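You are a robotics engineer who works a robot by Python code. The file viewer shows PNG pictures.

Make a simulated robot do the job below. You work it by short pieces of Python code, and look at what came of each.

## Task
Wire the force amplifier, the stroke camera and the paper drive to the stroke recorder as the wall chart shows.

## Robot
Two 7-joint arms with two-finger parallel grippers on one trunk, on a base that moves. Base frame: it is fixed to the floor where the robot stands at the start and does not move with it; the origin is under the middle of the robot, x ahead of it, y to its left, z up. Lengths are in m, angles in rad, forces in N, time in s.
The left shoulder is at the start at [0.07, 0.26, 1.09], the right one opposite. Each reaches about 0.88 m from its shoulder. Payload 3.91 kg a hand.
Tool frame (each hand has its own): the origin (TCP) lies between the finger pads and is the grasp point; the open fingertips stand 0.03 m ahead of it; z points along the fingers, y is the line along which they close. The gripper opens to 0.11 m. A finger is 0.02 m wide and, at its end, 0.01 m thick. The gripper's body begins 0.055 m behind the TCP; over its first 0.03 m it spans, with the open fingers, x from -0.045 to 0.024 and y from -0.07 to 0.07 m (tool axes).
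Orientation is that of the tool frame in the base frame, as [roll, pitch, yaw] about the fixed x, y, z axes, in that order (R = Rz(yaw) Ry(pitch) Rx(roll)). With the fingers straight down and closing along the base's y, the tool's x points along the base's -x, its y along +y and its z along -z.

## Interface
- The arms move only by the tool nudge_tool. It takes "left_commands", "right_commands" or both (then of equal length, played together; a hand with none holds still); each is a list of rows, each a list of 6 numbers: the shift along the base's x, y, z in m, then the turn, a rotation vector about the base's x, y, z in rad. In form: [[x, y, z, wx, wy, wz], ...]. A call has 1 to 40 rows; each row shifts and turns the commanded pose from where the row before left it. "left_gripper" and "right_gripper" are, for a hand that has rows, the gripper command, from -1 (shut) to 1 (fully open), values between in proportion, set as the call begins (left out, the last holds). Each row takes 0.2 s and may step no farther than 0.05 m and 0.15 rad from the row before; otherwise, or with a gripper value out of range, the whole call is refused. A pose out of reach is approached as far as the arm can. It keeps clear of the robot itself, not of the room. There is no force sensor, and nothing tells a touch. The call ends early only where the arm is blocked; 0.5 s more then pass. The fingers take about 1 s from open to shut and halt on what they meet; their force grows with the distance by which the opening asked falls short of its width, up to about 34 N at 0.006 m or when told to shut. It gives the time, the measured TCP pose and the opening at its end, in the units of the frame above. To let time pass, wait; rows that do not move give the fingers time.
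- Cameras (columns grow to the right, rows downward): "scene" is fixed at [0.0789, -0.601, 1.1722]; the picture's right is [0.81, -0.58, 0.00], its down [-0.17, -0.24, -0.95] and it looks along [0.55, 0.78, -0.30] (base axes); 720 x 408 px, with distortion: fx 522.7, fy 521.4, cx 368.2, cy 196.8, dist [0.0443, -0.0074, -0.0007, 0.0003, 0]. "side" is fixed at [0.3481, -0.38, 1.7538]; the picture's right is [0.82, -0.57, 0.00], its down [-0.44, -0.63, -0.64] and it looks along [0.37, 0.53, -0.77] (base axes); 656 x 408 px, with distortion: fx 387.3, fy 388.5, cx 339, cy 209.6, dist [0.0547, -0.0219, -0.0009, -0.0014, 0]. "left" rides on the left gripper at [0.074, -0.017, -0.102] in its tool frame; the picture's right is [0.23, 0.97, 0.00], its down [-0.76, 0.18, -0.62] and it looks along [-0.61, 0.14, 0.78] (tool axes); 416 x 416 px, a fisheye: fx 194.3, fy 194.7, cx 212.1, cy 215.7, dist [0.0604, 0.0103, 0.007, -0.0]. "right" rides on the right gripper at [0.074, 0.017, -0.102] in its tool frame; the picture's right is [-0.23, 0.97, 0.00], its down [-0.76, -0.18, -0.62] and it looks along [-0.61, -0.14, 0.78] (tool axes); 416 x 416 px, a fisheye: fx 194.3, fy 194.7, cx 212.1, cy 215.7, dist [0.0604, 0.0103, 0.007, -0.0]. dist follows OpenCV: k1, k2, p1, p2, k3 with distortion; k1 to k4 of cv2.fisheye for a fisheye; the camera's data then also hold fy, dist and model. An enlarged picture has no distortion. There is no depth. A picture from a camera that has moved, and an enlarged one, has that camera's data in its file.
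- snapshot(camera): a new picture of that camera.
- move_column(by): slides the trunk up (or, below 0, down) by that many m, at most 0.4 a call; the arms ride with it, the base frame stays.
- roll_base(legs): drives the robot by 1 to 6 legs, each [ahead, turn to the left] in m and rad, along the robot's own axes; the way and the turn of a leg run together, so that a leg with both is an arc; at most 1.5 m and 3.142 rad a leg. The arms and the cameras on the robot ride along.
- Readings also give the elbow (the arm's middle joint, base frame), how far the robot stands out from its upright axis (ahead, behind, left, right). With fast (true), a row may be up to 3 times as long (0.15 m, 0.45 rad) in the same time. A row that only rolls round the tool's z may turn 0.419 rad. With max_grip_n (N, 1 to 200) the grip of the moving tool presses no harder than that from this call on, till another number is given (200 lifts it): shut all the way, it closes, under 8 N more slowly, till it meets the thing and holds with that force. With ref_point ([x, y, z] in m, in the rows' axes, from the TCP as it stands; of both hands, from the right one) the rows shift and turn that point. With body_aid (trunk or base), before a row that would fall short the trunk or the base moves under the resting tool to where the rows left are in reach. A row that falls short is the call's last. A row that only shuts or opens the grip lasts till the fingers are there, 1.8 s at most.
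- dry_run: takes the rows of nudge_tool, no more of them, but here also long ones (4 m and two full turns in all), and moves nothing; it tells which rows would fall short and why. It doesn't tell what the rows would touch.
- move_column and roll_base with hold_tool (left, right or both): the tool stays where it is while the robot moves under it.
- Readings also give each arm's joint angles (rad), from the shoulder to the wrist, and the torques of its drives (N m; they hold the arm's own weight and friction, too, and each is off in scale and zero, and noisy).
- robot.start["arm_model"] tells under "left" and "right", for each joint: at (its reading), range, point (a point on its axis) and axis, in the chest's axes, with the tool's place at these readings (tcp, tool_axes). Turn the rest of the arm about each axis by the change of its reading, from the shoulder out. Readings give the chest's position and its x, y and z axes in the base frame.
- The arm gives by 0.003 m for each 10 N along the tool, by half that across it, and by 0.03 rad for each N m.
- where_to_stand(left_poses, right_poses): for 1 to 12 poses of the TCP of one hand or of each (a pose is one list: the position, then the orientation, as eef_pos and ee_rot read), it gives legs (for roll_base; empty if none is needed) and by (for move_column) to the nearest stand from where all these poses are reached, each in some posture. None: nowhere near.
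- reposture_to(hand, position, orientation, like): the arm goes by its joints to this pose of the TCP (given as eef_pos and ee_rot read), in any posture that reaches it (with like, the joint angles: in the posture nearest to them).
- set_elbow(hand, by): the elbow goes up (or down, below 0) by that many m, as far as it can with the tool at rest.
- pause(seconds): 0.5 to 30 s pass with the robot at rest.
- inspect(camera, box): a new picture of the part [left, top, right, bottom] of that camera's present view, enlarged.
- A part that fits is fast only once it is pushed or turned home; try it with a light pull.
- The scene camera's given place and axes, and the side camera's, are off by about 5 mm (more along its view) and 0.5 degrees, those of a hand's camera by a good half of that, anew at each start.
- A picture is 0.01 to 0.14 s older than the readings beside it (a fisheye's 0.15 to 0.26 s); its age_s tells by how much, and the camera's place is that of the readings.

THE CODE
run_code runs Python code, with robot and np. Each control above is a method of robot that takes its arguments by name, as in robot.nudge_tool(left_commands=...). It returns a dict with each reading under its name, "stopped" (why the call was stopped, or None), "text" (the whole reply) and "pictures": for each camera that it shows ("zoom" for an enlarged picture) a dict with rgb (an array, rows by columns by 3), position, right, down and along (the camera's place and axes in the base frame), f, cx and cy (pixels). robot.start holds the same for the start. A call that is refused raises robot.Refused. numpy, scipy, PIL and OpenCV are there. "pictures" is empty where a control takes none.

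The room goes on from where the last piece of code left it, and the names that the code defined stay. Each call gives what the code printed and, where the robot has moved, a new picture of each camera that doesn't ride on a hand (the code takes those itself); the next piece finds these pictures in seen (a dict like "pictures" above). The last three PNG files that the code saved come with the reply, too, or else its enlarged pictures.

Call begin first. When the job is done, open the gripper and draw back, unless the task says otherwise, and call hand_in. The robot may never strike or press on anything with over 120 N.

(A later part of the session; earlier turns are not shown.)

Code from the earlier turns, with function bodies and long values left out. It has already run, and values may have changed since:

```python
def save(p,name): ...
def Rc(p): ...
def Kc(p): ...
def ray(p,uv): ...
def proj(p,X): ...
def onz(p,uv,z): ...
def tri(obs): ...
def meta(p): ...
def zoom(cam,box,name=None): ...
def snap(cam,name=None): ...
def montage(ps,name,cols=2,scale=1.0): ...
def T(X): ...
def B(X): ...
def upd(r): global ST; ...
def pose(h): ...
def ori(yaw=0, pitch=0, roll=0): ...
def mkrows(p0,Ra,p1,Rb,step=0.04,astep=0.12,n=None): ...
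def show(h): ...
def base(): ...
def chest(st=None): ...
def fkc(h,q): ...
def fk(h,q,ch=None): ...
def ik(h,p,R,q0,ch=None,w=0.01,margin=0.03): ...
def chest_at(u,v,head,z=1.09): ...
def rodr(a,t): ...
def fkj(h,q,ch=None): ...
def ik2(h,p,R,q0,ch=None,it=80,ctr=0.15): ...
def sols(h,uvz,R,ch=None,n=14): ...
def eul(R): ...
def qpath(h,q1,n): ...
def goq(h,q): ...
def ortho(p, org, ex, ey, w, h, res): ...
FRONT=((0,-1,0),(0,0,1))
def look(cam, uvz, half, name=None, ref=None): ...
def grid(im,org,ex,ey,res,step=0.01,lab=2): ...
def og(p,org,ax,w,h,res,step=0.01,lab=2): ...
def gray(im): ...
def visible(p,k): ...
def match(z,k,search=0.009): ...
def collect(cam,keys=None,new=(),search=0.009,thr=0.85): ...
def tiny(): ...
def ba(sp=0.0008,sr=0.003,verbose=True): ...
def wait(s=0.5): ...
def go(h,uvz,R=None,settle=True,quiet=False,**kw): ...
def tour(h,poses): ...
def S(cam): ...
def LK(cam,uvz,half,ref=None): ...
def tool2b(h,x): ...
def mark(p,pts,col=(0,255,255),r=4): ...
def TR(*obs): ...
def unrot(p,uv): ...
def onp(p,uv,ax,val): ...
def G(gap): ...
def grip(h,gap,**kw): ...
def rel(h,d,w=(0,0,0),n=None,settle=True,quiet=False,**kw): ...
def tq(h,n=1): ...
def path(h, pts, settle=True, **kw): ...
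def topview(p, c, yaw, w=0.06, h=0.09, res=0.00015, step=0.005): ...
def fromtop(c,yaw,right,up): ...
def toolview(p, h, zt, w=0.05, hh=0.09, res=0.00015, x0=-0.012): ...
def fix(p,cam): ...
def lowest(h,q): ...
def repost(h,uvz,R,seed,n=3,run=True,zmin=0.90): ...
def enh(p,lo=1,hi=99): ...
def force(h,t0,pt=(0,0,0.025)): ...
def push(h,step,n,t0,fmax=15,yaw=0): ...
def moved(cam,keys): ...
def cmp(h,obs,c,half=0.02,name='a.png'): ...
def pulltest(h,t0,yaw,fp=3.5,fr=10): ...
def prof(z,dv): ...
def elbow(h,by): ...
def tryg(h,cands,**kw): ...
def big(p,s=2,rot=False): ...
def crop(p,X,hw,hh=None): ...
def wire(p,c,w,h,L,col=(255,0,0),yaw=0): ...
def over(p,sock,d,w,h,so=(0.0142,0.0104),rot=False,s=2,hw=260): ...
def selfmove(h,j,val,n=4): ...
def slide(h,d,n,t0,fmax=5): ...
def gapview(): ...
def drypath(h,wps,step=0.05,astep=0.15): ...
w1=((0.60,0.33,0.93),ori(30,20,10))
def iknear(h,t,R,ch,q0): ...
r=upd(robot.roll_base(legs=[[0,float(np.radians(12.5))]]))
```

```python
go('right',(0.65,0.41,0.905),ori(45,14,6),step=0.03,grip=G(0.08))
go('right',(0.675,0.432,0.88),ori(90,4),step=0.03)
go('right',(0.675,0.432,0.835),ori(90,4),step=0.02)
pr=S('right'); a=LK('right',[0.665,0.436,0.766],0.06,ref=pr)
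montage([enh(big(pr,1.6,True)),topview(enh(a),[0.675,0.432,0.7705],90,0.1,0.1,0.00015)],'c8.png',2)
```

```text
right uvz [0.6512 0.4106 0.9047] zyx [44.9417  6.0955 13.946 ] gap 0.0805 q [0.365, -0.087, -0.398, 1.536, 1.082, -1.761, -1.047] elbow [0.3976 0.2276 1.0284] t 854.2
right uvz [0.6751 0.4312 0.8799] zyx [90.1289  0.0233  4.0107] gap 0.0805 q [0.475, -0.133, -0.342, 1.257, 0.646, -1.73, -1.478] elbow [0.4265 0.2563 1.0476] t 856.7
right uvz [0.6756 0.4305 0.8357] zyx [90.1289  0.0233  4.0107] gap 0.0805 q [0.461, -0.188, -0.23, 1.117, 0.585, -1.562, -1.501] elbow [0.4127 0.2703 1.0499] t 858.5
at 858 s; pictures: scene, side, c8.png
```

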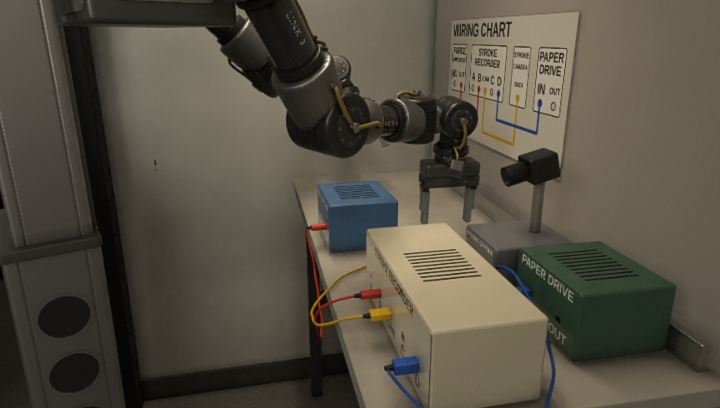

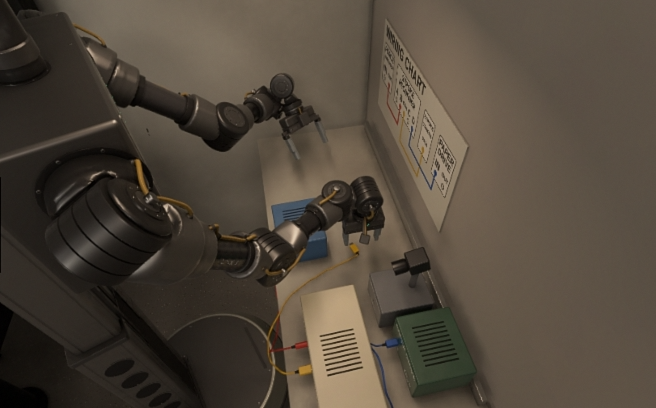

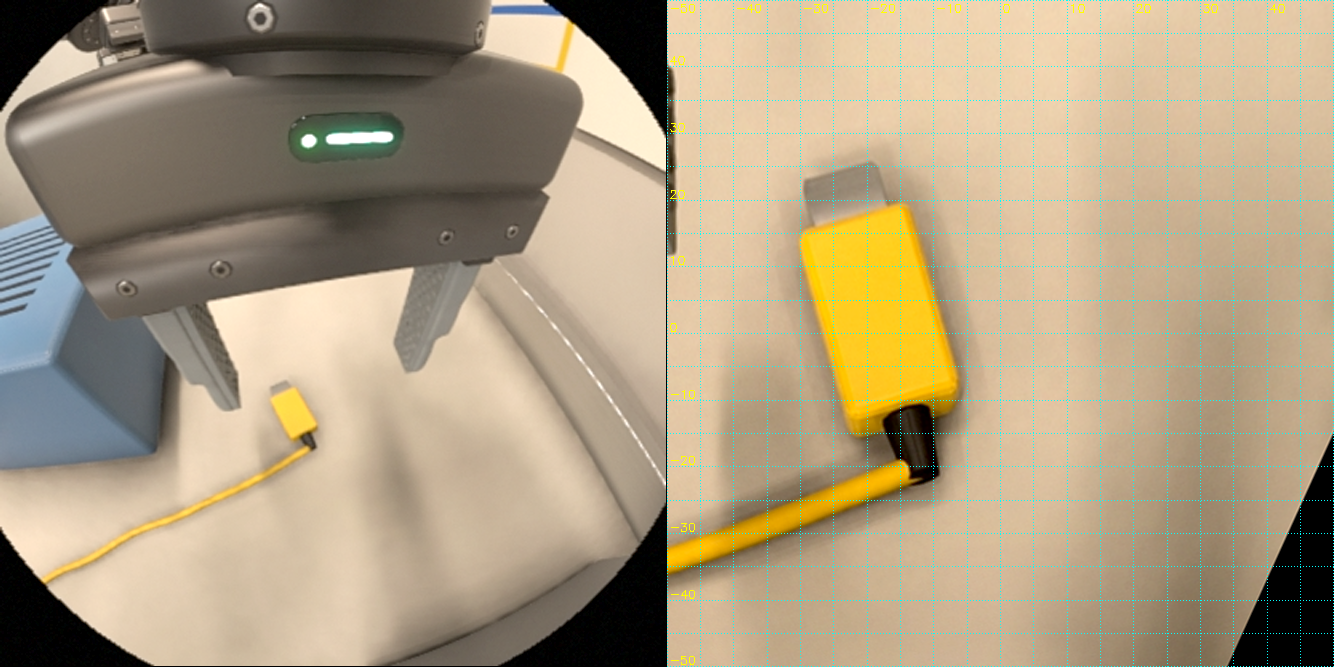

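```python
go('right',(0.675,0.431,0.803),ori(90,4),step=0.015)
t0=tq('right')
go('right',(0.675,0.431,0.7925),ori(90,4),step=0.004); print(force('right',t0).round(1))
for g in (0.06,0.045,0.033,0.024):
    grip('right',g,max_grip_n=15)
pr=S('right'); a=LK('right',[0.675,0.432,0.766],0.04,ref=pr)
montage([enh(big(pr,1.6,True)),topview(enh(a),[0.675,0.432,0.7705],90,0.07,0.1,0.00015)],'c9.png',2)
```

```text
right uvz [0.6736 0.4329 0.8025] zyx [90.1289  0.0233  4.0107] gap 0.0805 q [0.442, -0.159, -0.161, 1.049, 0.12, -1.47, -1.114] elbow [0.4138 0.2556 1.0424] t 860.9
right uvz [0.6755 0.4298 0.7934] zyx [89.5239 -0.434   4.0108] gap 0.0805 q [0.447, -0.157, -0.159, 1.009, 0.12, -1.429, -1.107] elbow [0.4144 0.2556 1.0435] t 862.5
[-0.2  0.   1.6]
right gap 0.0593
right gap 0.0447
right gap 0.0327
right gap 0.0237
at 869 s; pictures: scene, side, c9.png
```

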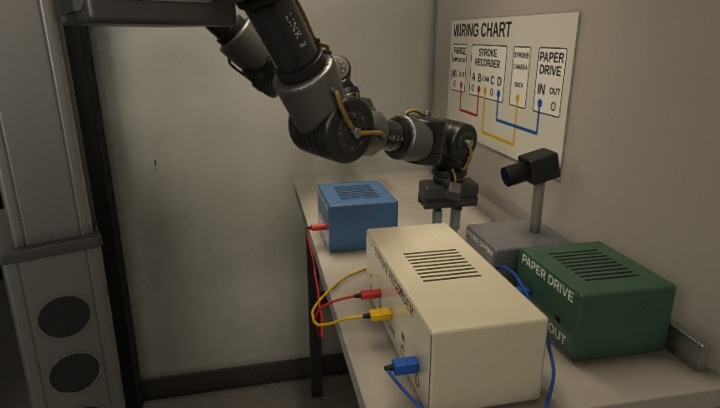

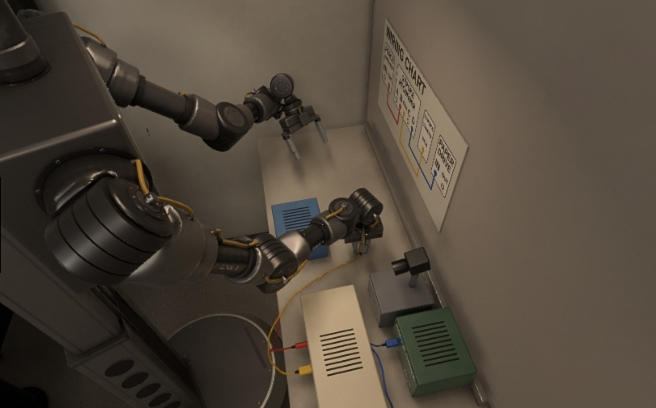

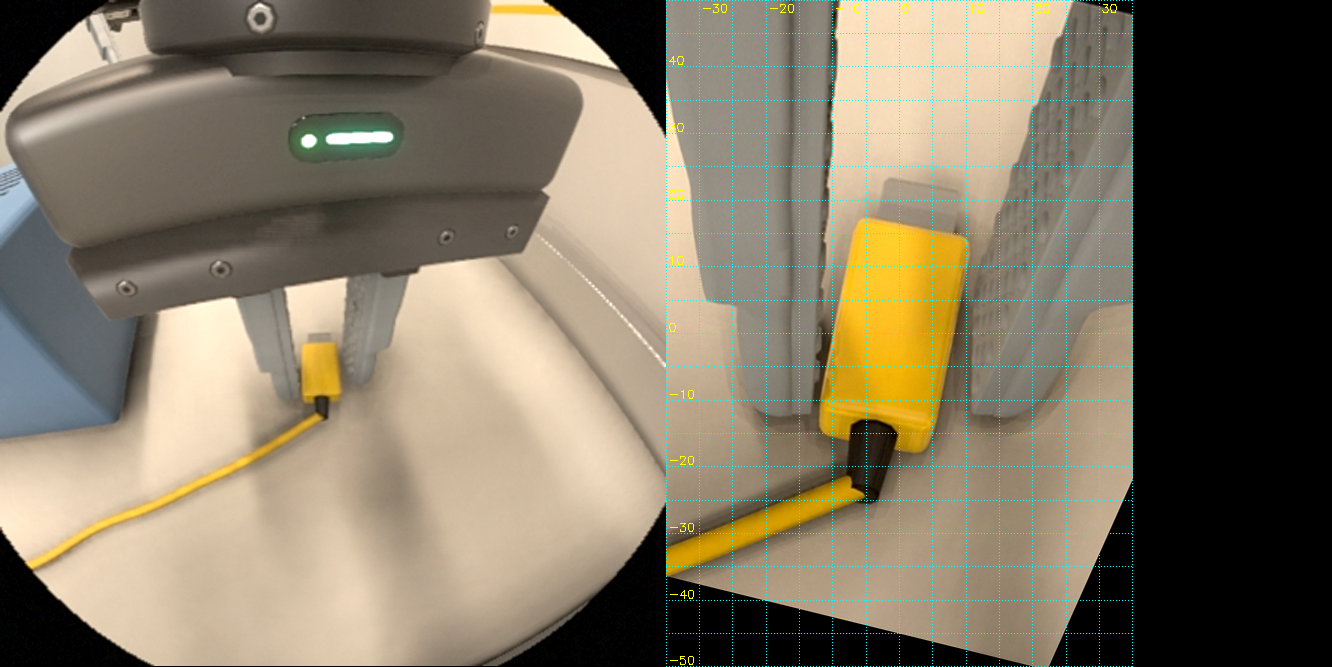

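```python
rel('right',(0,0,-0.0005),n=1)
grip('right',0,max_grip_n=15)
grip('right',0,max_grip_n=200)
show('right'); print(force('right',t0).round(1))
pr=S('right'); a=LK('right',tool2b('right',[-0.008,0,0.024]),0.03,ref=pr)
i0=topview(enh(a),[0.675,0.432,0.7705],90,0.05,0.08,0.00012)
go('right',(0.672,0.425,0.832),ori(90,4),step=0.015)
pr=S('right'); a=LK('right',tool2b('right',[-0.008,0,0.024]),0.03,ref=pr)
montage([enh(big(pr,1.6,True)),i0,toolview(enh(a),'right',0.021,w=0.05,hh=0.08,res=0.00012,x0=0)],'c10.png',3)
```

```text
right uvz [0.6747 0.4313 0.7926] zyx [89.5899 -0.3197  3.8962] gap 0.0237 q [0.447, -0.157, -0.161, 1.009, 0.12, -1.431, -1.105] elbow [0.4146 0.2538 1.0451] t 870.0
right gap 0.0177
right gap 0.0167
right uvz [0.675  0.4314 0.7924] zyx [89.5908 -0.3198  3.7243] gap 0.0167 q [0.449, -0.157, -0.161, 1.004, 0.12, -1.431, -1.103] elbow [0.4146 0.2538 1.0451] t 872.7
[ 0.6 -0.1  1.3]
right uvz [0.6726 0.4232 0.8322] zyx [90.1387  0.1481  4.4118] gap 0.0167 q [0.414, -0.145, -0.162, 1.192, 0.113, -1.583, -1.112] elbow [0.4098 0.2457 1.0369] t 874.6
at 875 s; pictures: scene, side, c10.png
```

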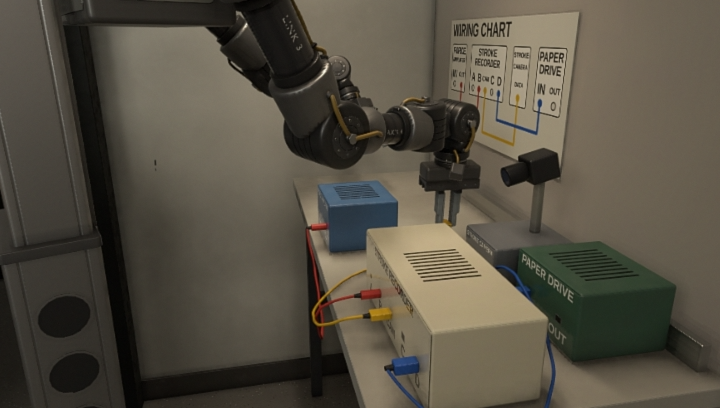

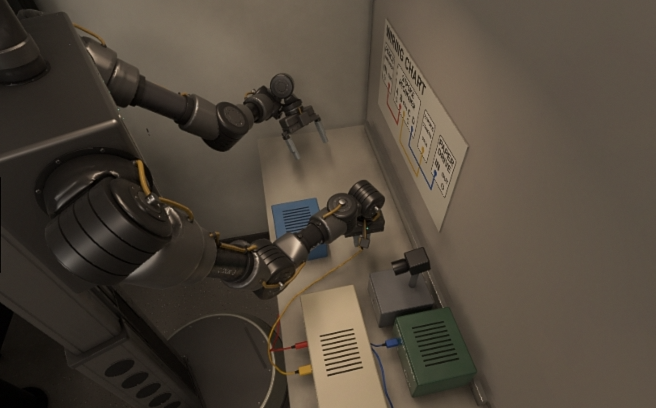

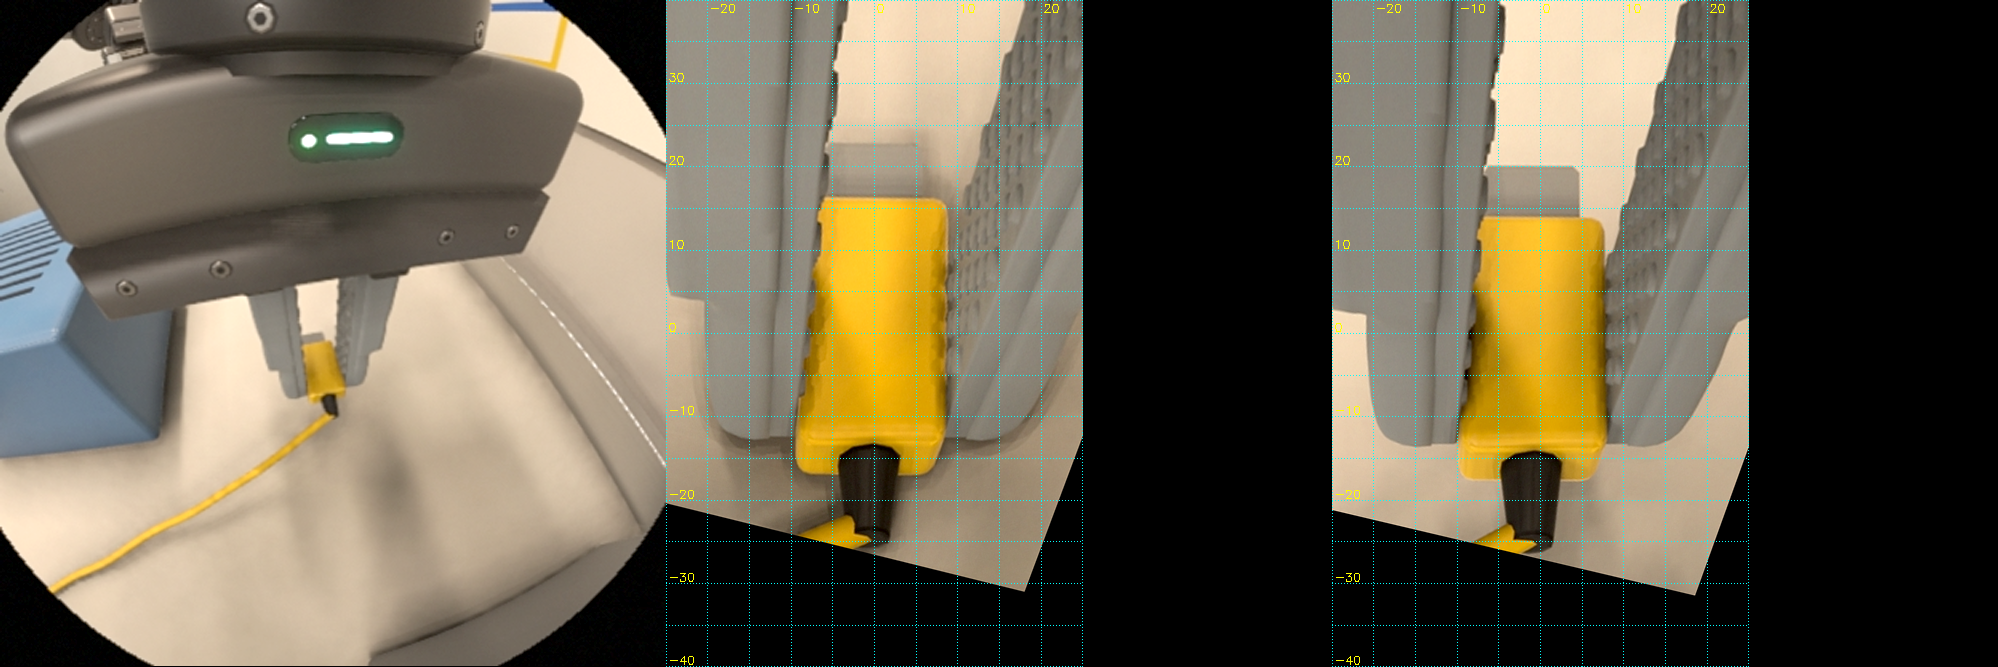

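```python
ok=drypath('right',[((0.65,0.385,0.84),ori(55,4)),((0.634,0.33,0.835),ori(0,4)),((0.634,0.2377,0.832),ori(0,4)),((0.645,0.2377,0.832),ori(0,4))])
ok2=drypath('right',[((0.65,0.36,0.84),ori(90,4)),((0.634,0.33,0.835),ori(45,4)),((0.634,0.33,0.835),ori(0,4)),((0.634,0.2377,0.832),ori(0,4)),((0.645,0.2377,0.832),ori(0,4))])
for t,R in [((0.662,0.52,0.855),ori(-82,38)),((0.655,0.56,0.86),ori(-82,38)),((0.65,0.60,0.86),ori(-80,40)),((0.645,0.62,0.88),ori(-75,36))]:
    drypath('left',[((0.63,0.68,0.91),ori(-70,34)),(t,R)])
```

```text
[5, 12, 14, 15] every row is in reach
[2, 8, 14, 16, 17] every row is in reach
[3, 7] every row is in reach
[3, 6] every row is in reach
[3, 5] every row is in reach
[3, 5] every row is in reach
at 875 s; pictures: scene, side
```

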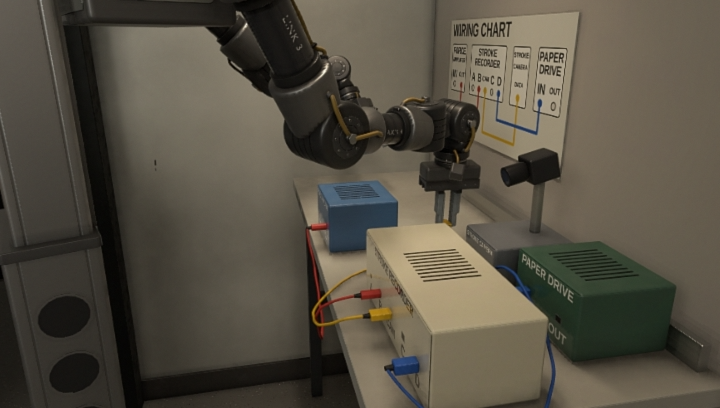

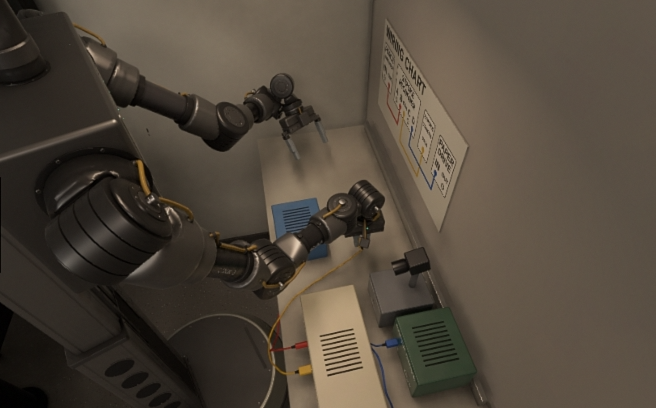

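```python
go('right',(0.65,0.385,0.84),ori(55,4),step=0.02)
go('right',(0.632,0.33,0.835),ori(0,4),step=0.02)
go('left',(0.63,0.68,0.91),ori(-70,34),step=0.03)
go('left',(0.655,0.58,0.88),ori(-80,38),step=0.03)
pr=S('right'); pl=S('left')
a=LK('right',[0.66,0.2377,0.815],0.035,ref=pr)
montage([enh(big(pr,1.6,True)),enh(big(pl,1.6,True)),og(enh(a),[0.66,0.2377,0.82],FRONT,0.06,0.06,0.0001,0.002,5)],'c11.png',3)
```

```text
right uvz [0.6499 0.3853 0.8392] zyx [55.0026 -0.0339  4.0107] gap 0.0167 q [0.304, -0.077, -0.278, 1.401, 0.407, -1.655, -0.709] elbow [0.3814 0.2132 1.0164] t 877.2
right uvz [0.6331 0.3305 0.8351] zyx [-0.0072  0.0339  4.068 ] gap 0.0167 q [0.255, 0.051, -0.45, 1.504, 0.84, -1.712, -0.037] elbow [0.3814 0.1648 1.0101] t 880.0
left uvz [0.6299 0.68   0.9124] zyx [-69.6751  -0.0756  34.091 ] gap 0.1099 q [0.742, -0.216, 0.768, 0.845, -1.082, -1.677, -0.923] elbow [0.3488 0.6535 1.1049] t 882.5
left uvz [0.6545 0.5792 0.8787] zyx [-80.1106   0.0722  37.7007] gap 0.1099 q [0.773, -0.222, 0.476, 0.532, -0.838, -1.389, -1.11] elbow [0.3635 0.649  1.1214] t 884.4
at 884 s; pictures: scene, side, c11.png
```

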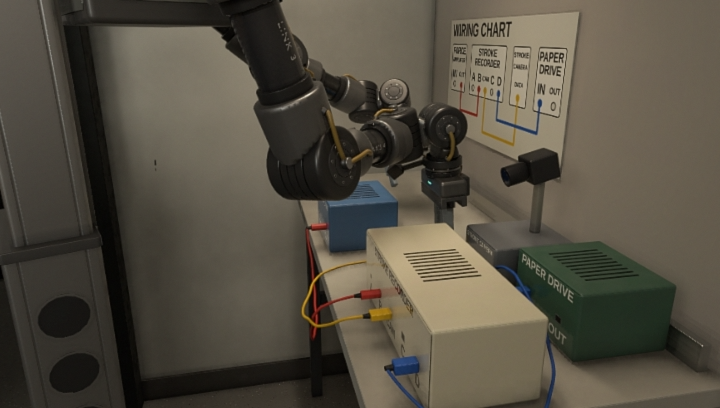

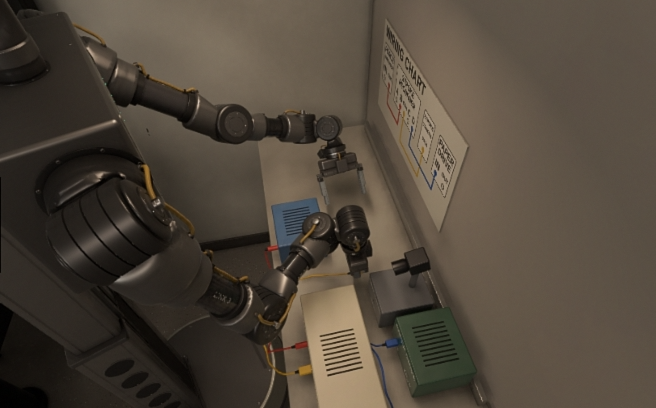

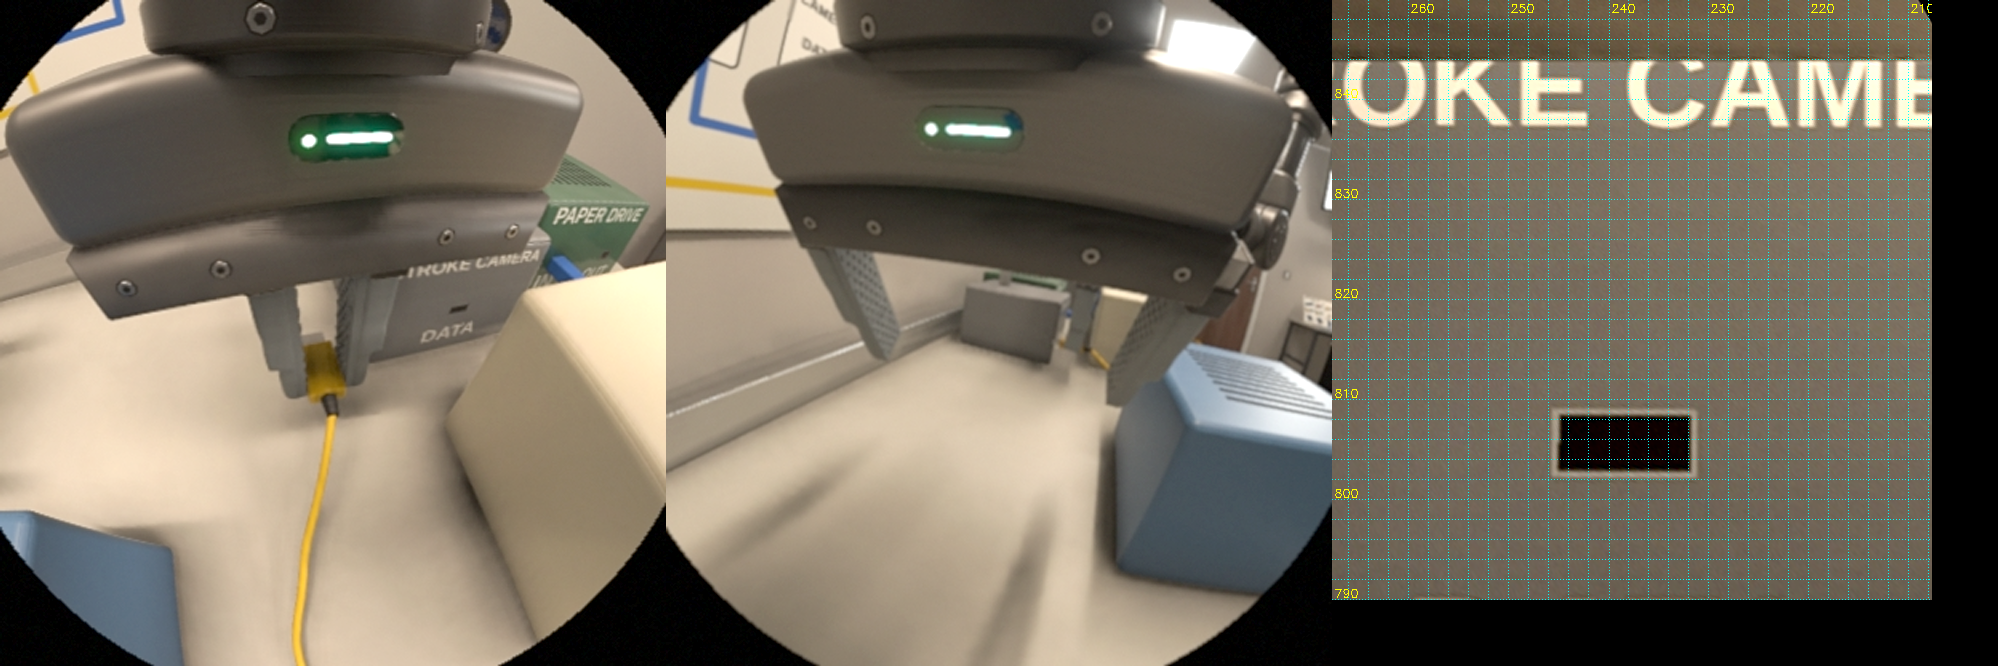

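```python
go('right',(0.631,0.283,0.8322),ori(0,4),step=0.015)
tryg('left',[((0.662,0.52,0.855),ori(-82,38)),((0.66,0.54,0.86),ori(-82,38))],step=0.02)
t0=tq('right')
pr=S('right'); pl=S('left')
a=LK('right',[0.66,0.2377,0.815],0.035,ref=pr)
montage([enh(big(pr,1.6,True)),enh(big(pl,1.6,True)),og(enh(a),[0.66,0.2377,0.82],FRONT,0.06,0.06,0.0001,0.002,5)],'c11.png',3)
montage([gapview()],'g.png',1)
```

```text
right uvz [0.6295 0.281  0.8329] zyx [-0.0072  0.0339  4.068 ] gap 0.0167 q [0.183, 0.098, -0.36, 1.587, 0.826, -1.719, -0.106] elbow [0.3637 0.1374 1.0005] t 886.3
left uvz [0.663  0.5204 0.8546] zyx [-82.1055  -0.2066  38.2739] gap 0.1099 q [0.819, -0.267, 0.367, 0.33, -0.599, -1.218, -1.279] elbow [0.3745 0.6363 1.1363] t 888.3
at 888 s; pictures: scene, side, c11.png, g.png
```

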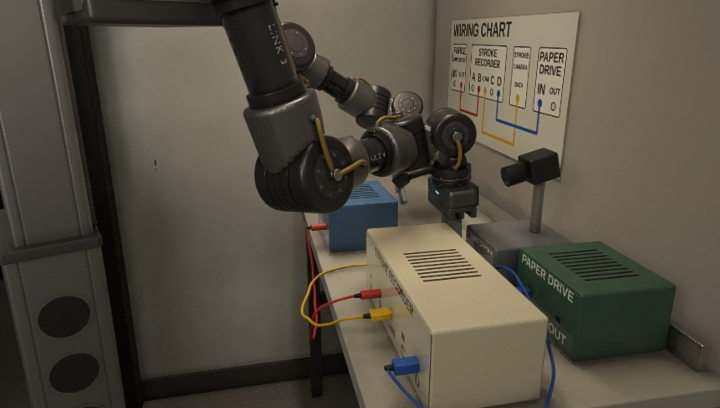

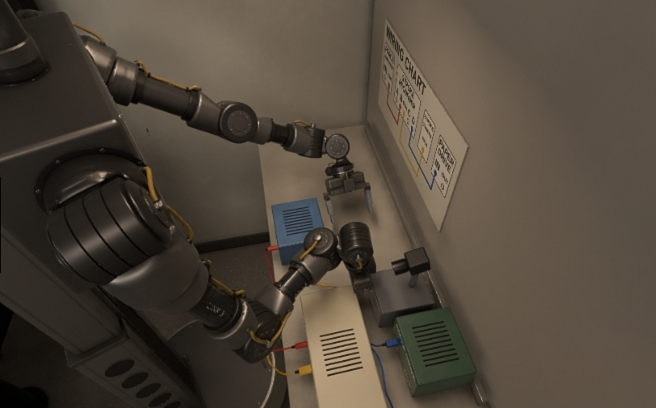

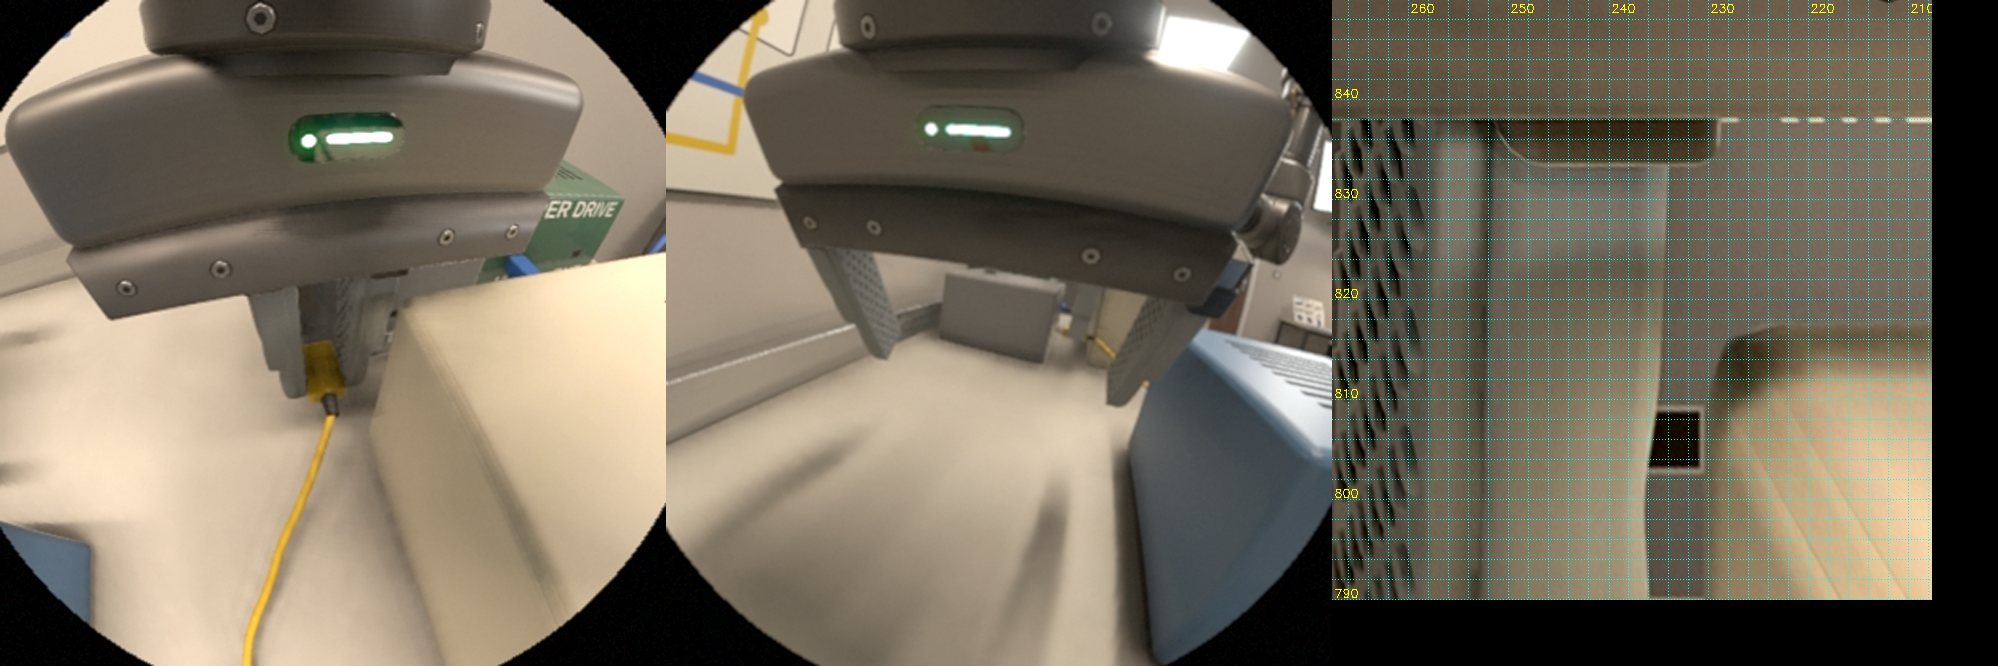

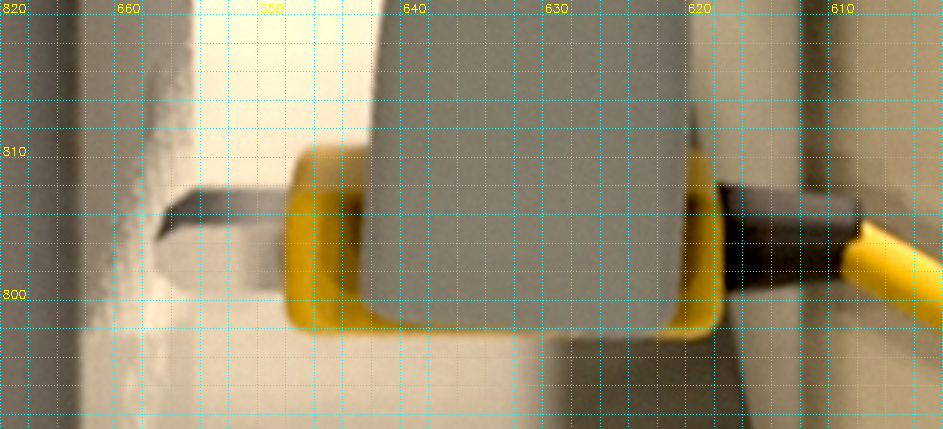

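```python
push('right',0.001,8,t0,fmax=2.0)
montage([gapview()],'g1.png',1)
```

```text
[629.  281.5 832.7] F [-0.3  0.2  0.9]
   [631.6 280.9 833.6] F [-0.   0.6 -0.2]
   [632.6 282.5 833.8] F [-0.4 -0.   0.9]
   [633.  282.4 833.3] F [0.1 0.4 0.5]
   [633.7 282.1 833.4] F [2.7 0.8 1.7]
at 894 s; pictures: scene, side, g1.png
```

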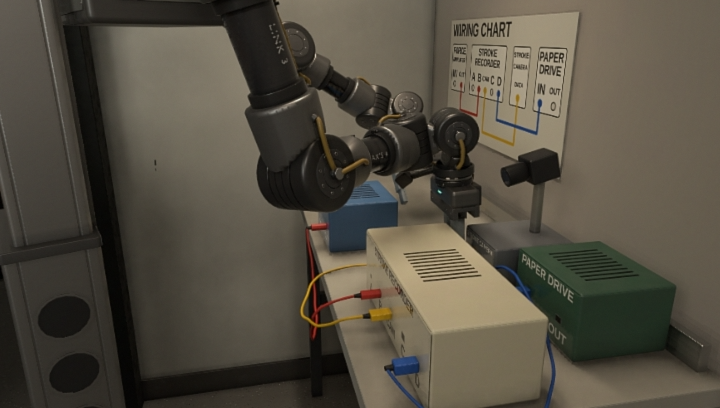

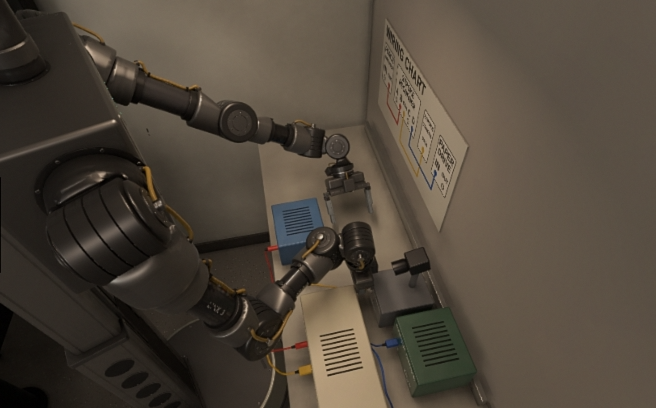

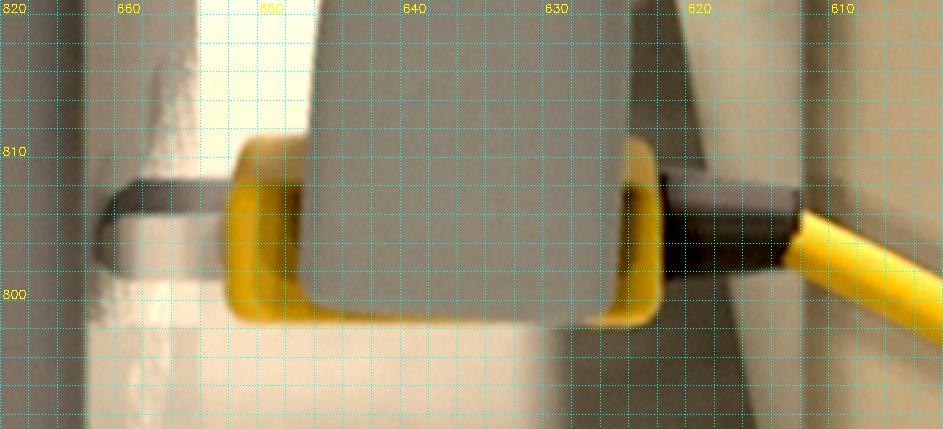

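```python
rel('right',(-0.0005,0,-0.0005),n=1)
slide('right',(0,-0.004,0),4,t0,fmax=5)
g1=gapview()
slide('right',(0,-0.002,0),6,t0,fmax=5)
g2=gapview()
pr=S('right')
montage([g1,g2,enh(big(pr,1.6,True))],'g2.png',2)
```

```text
right uvz [0.6338 0.2822 0.8335] zyx [0.1073 0.0339 3.7815] gap 0.0167 q [0.195, 0.093, -0.344, 1.569, 0.819, -1.721, -0.117] elbow [0.3676 0.143  1.0038] t 895.2
   [633.8 279.1 833.6] F [ 2.  -0.6  0.5]
   [633.9 274.2 833.3] F [ 2.  -0.3  0.9]
   [634.6 270.2 833.6] F [ 2.5 -0.7  0.7]
   [634.  266.6 833. ] F [ 2.1 -0.3  0.5]
   [633.7 265.3 833.2] F [ 2.4 -0.9 -0.5]
   [634.3 261.2 832.8] F [ 2.6 -1.3 -0.3]
   [634.4 259.7 832.8] F [ 2.6 -0.8 -0.2]
   [633.4 259.2 831.9] F [ 0.6 -0.7  1. ]
   [634.1 258.6 831.6] F [-0.9 -1.3  2.3]
   [633.9 254.2 831.9] F [ 2.  -0.9  1.6]
at 909 s; pictures: scene, side, g2.png
```

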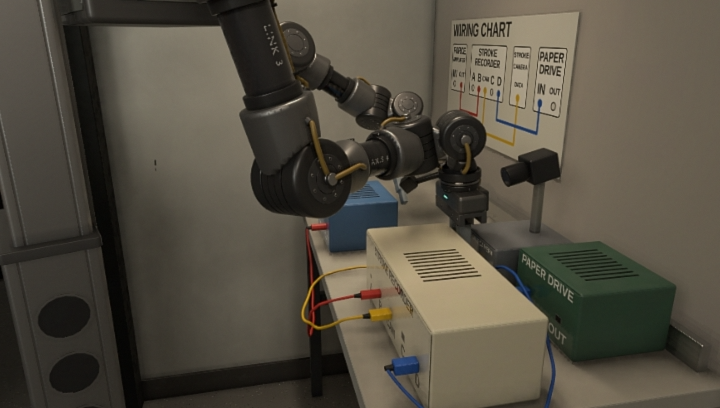

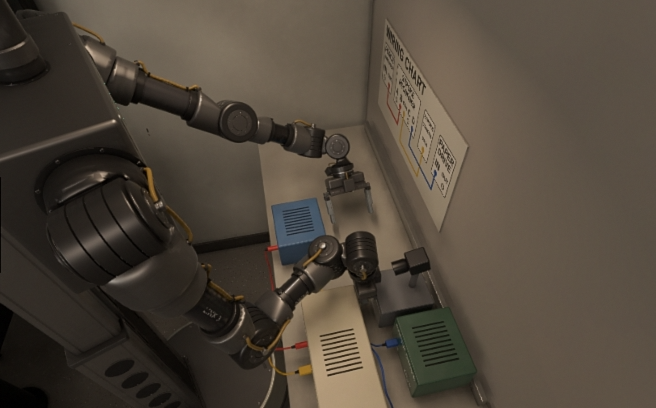

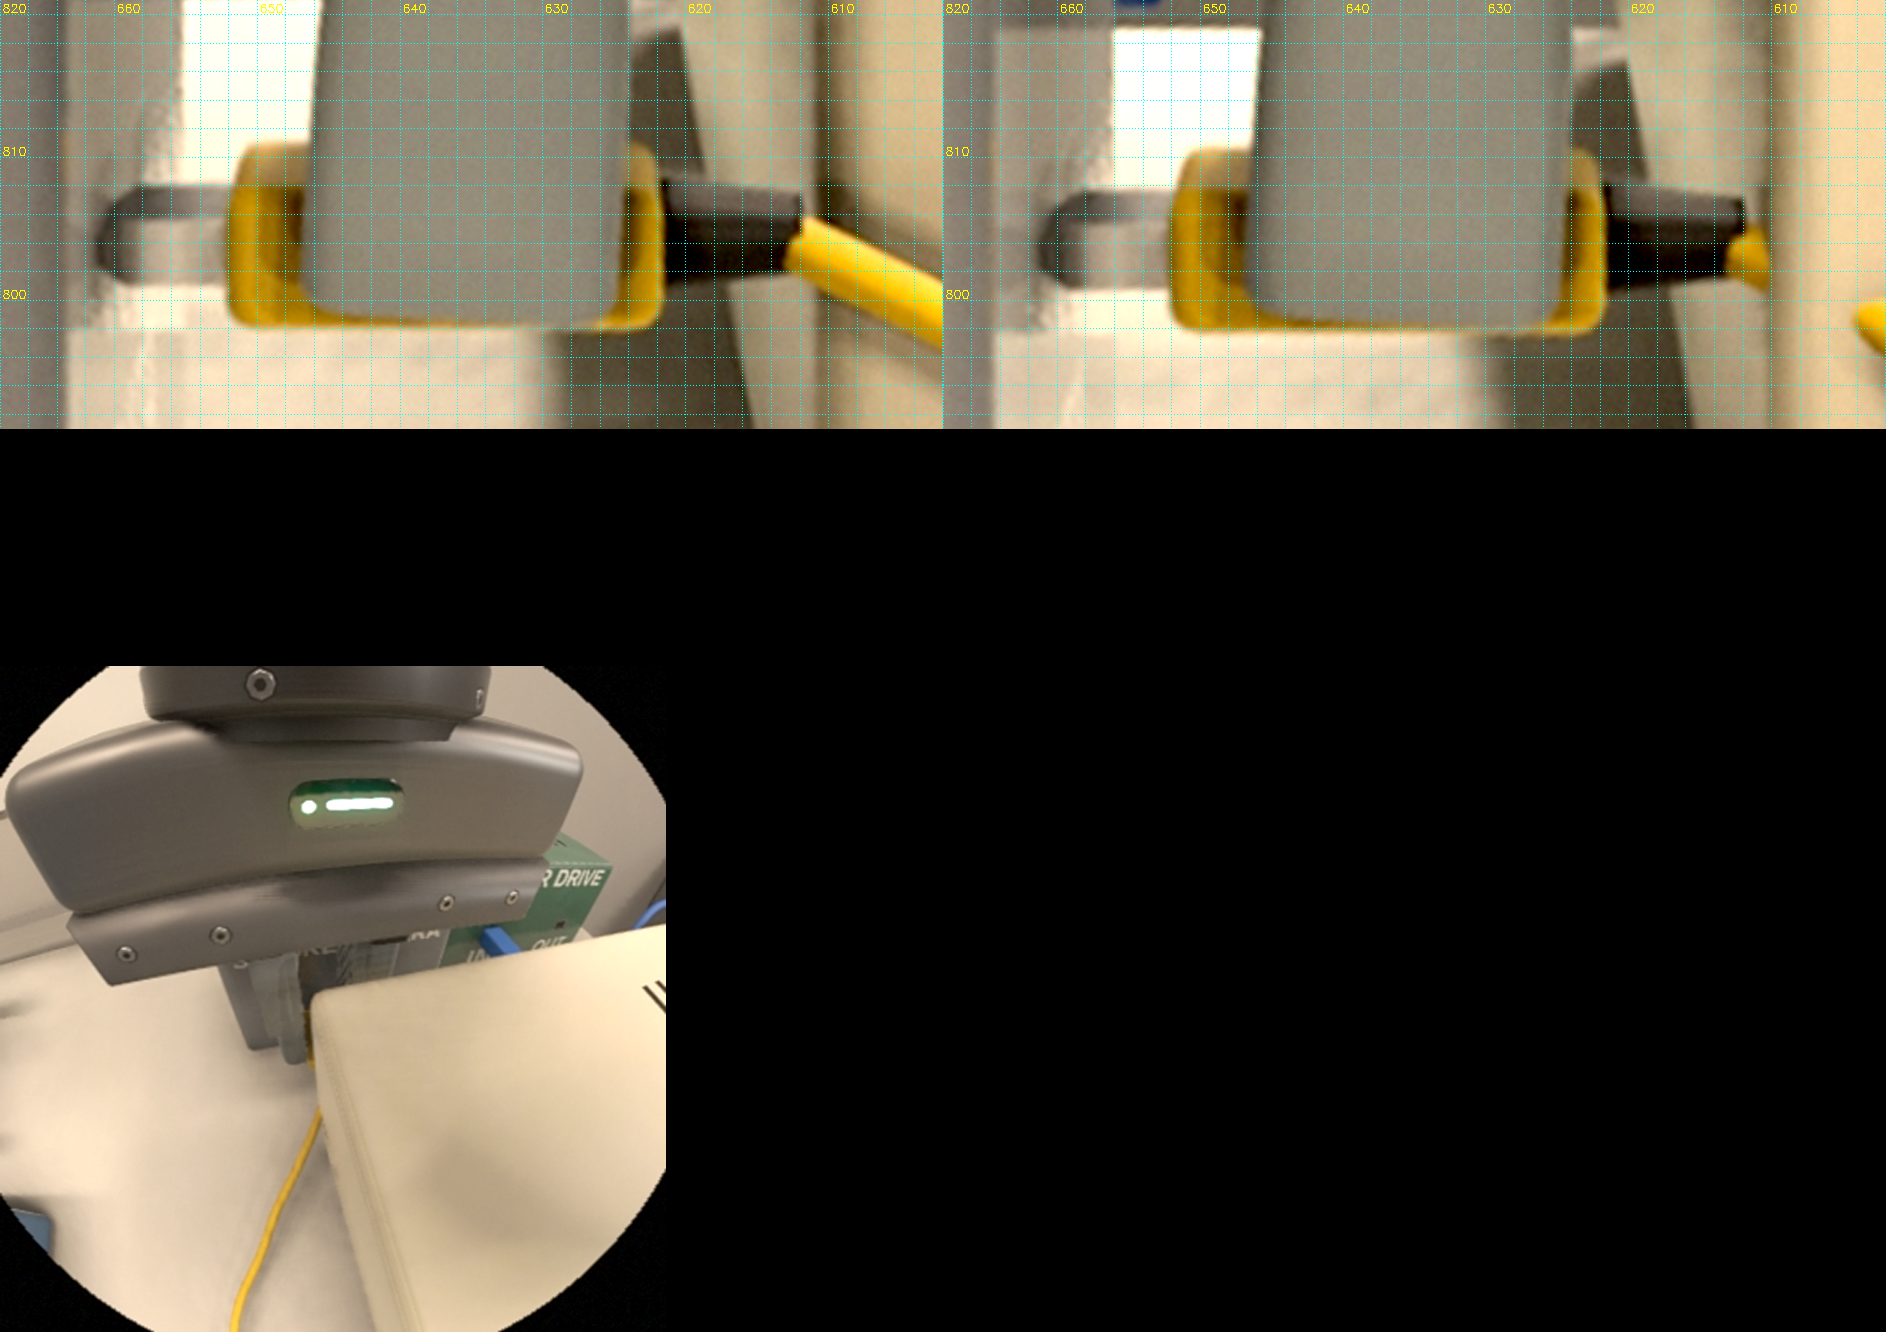

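```python
slide('right',(0,-0.002,0),7,t0,fmax=5)
g1=gapview()
pr=S('right'); a=LK('right',[0.66,0.24,0.835],0.025,ref=pr)
a2=LK('left',[0.63,0.25,0.806],0.06)
montage([g1,og(enh(a),[0.66,0.2377,0.835],FRONT,0.05,0.03,0.00007,0.002,5),enh(big(pr,1.6,True)),enh(big(a2,1.6,True))],'g3.png',2)
```

```text
[633.3 252.9 832.1] F [ 0.5 -0.5 -0.1]
   [633.3 250.5 832.4] F [-0.3 -1.2  1.1]
   [633.1 249.3 832.6] F [-0.5 -2.1  1.4]
   [634.1 246.2 834. ] F [-0.3 -2.3  1.5]
   [632.8 244.9 832. ] F [ 0.4 -2.3  0.5]
   [632.9 245.4 832.8] F [ 1.1 -3.3 -0.4]
   [632.4 243.2 832.6] F [ 0.7 -6.5  2.5]
at 918 s; pictures: scene, side, g3.png
```

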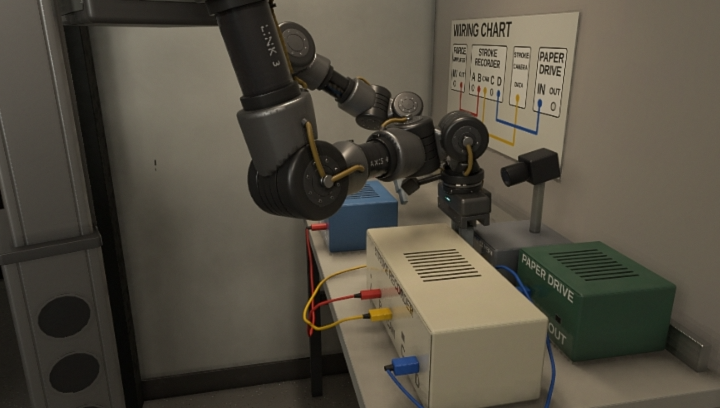

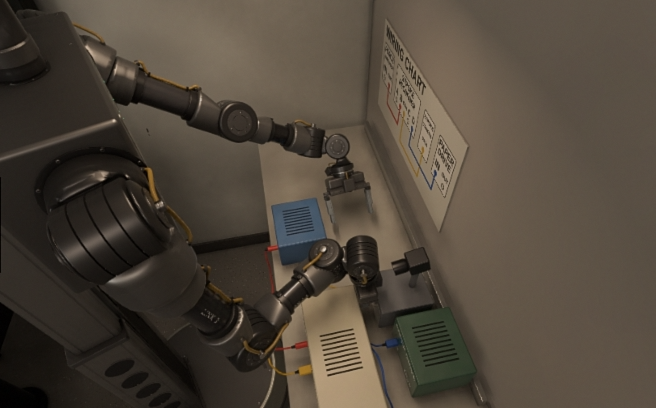

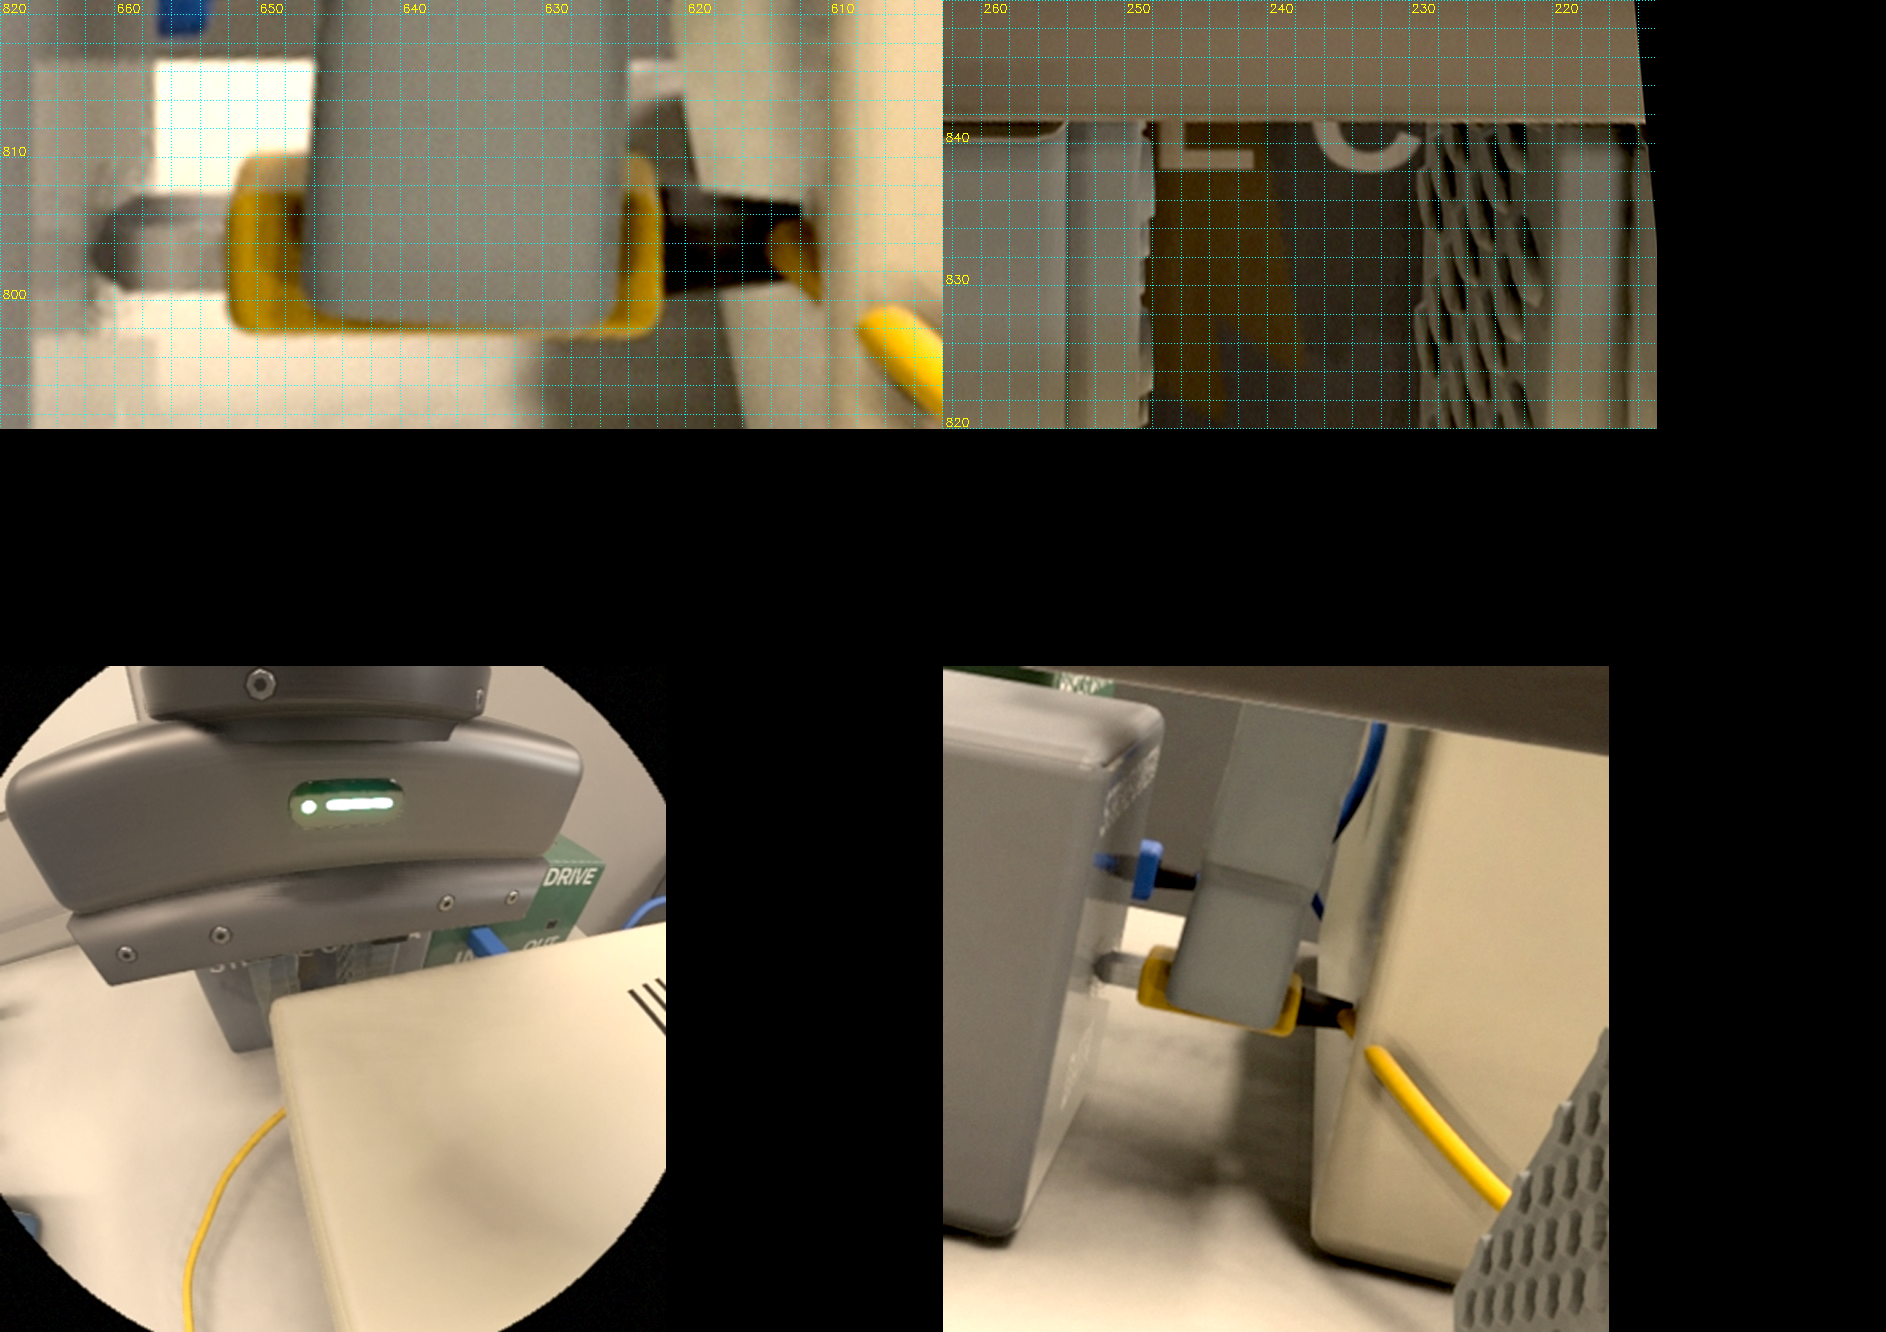

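```python
slide('right',(0,0.0015,0),1,t0,fmax=9)
slide('right',(0,0,0.003),6,t0,fmax=9)
g1=gapview()
a2=LK('left',[0.63,0.25,0.812],0.05)
montage([g1,enh(big(a2,1.6,True))],'g4.png',2)
```

```text
[632.6 243.7 832.3] F [ 1.5 -5.   0.6]
   [633.1 244.3 834.9] F [ 0.8 -5.8  2.6]
   [633.5 243.9 838.4] F [ 0.6 -5.4  2.2]
   [634.  245.  841.1] F [ 0.5 -4.8  1.5]
   [633.9 244.1 844.4] F [ 0.1 -5.3  2.4]
   [632.6 243.9 846.8] F [ 0.7 -6.2  3.6]
   [634.  243.9 850.7] F [ 1.2 -5.4  1.8]
at 927 s; pictures: scene, side, g4.png
```

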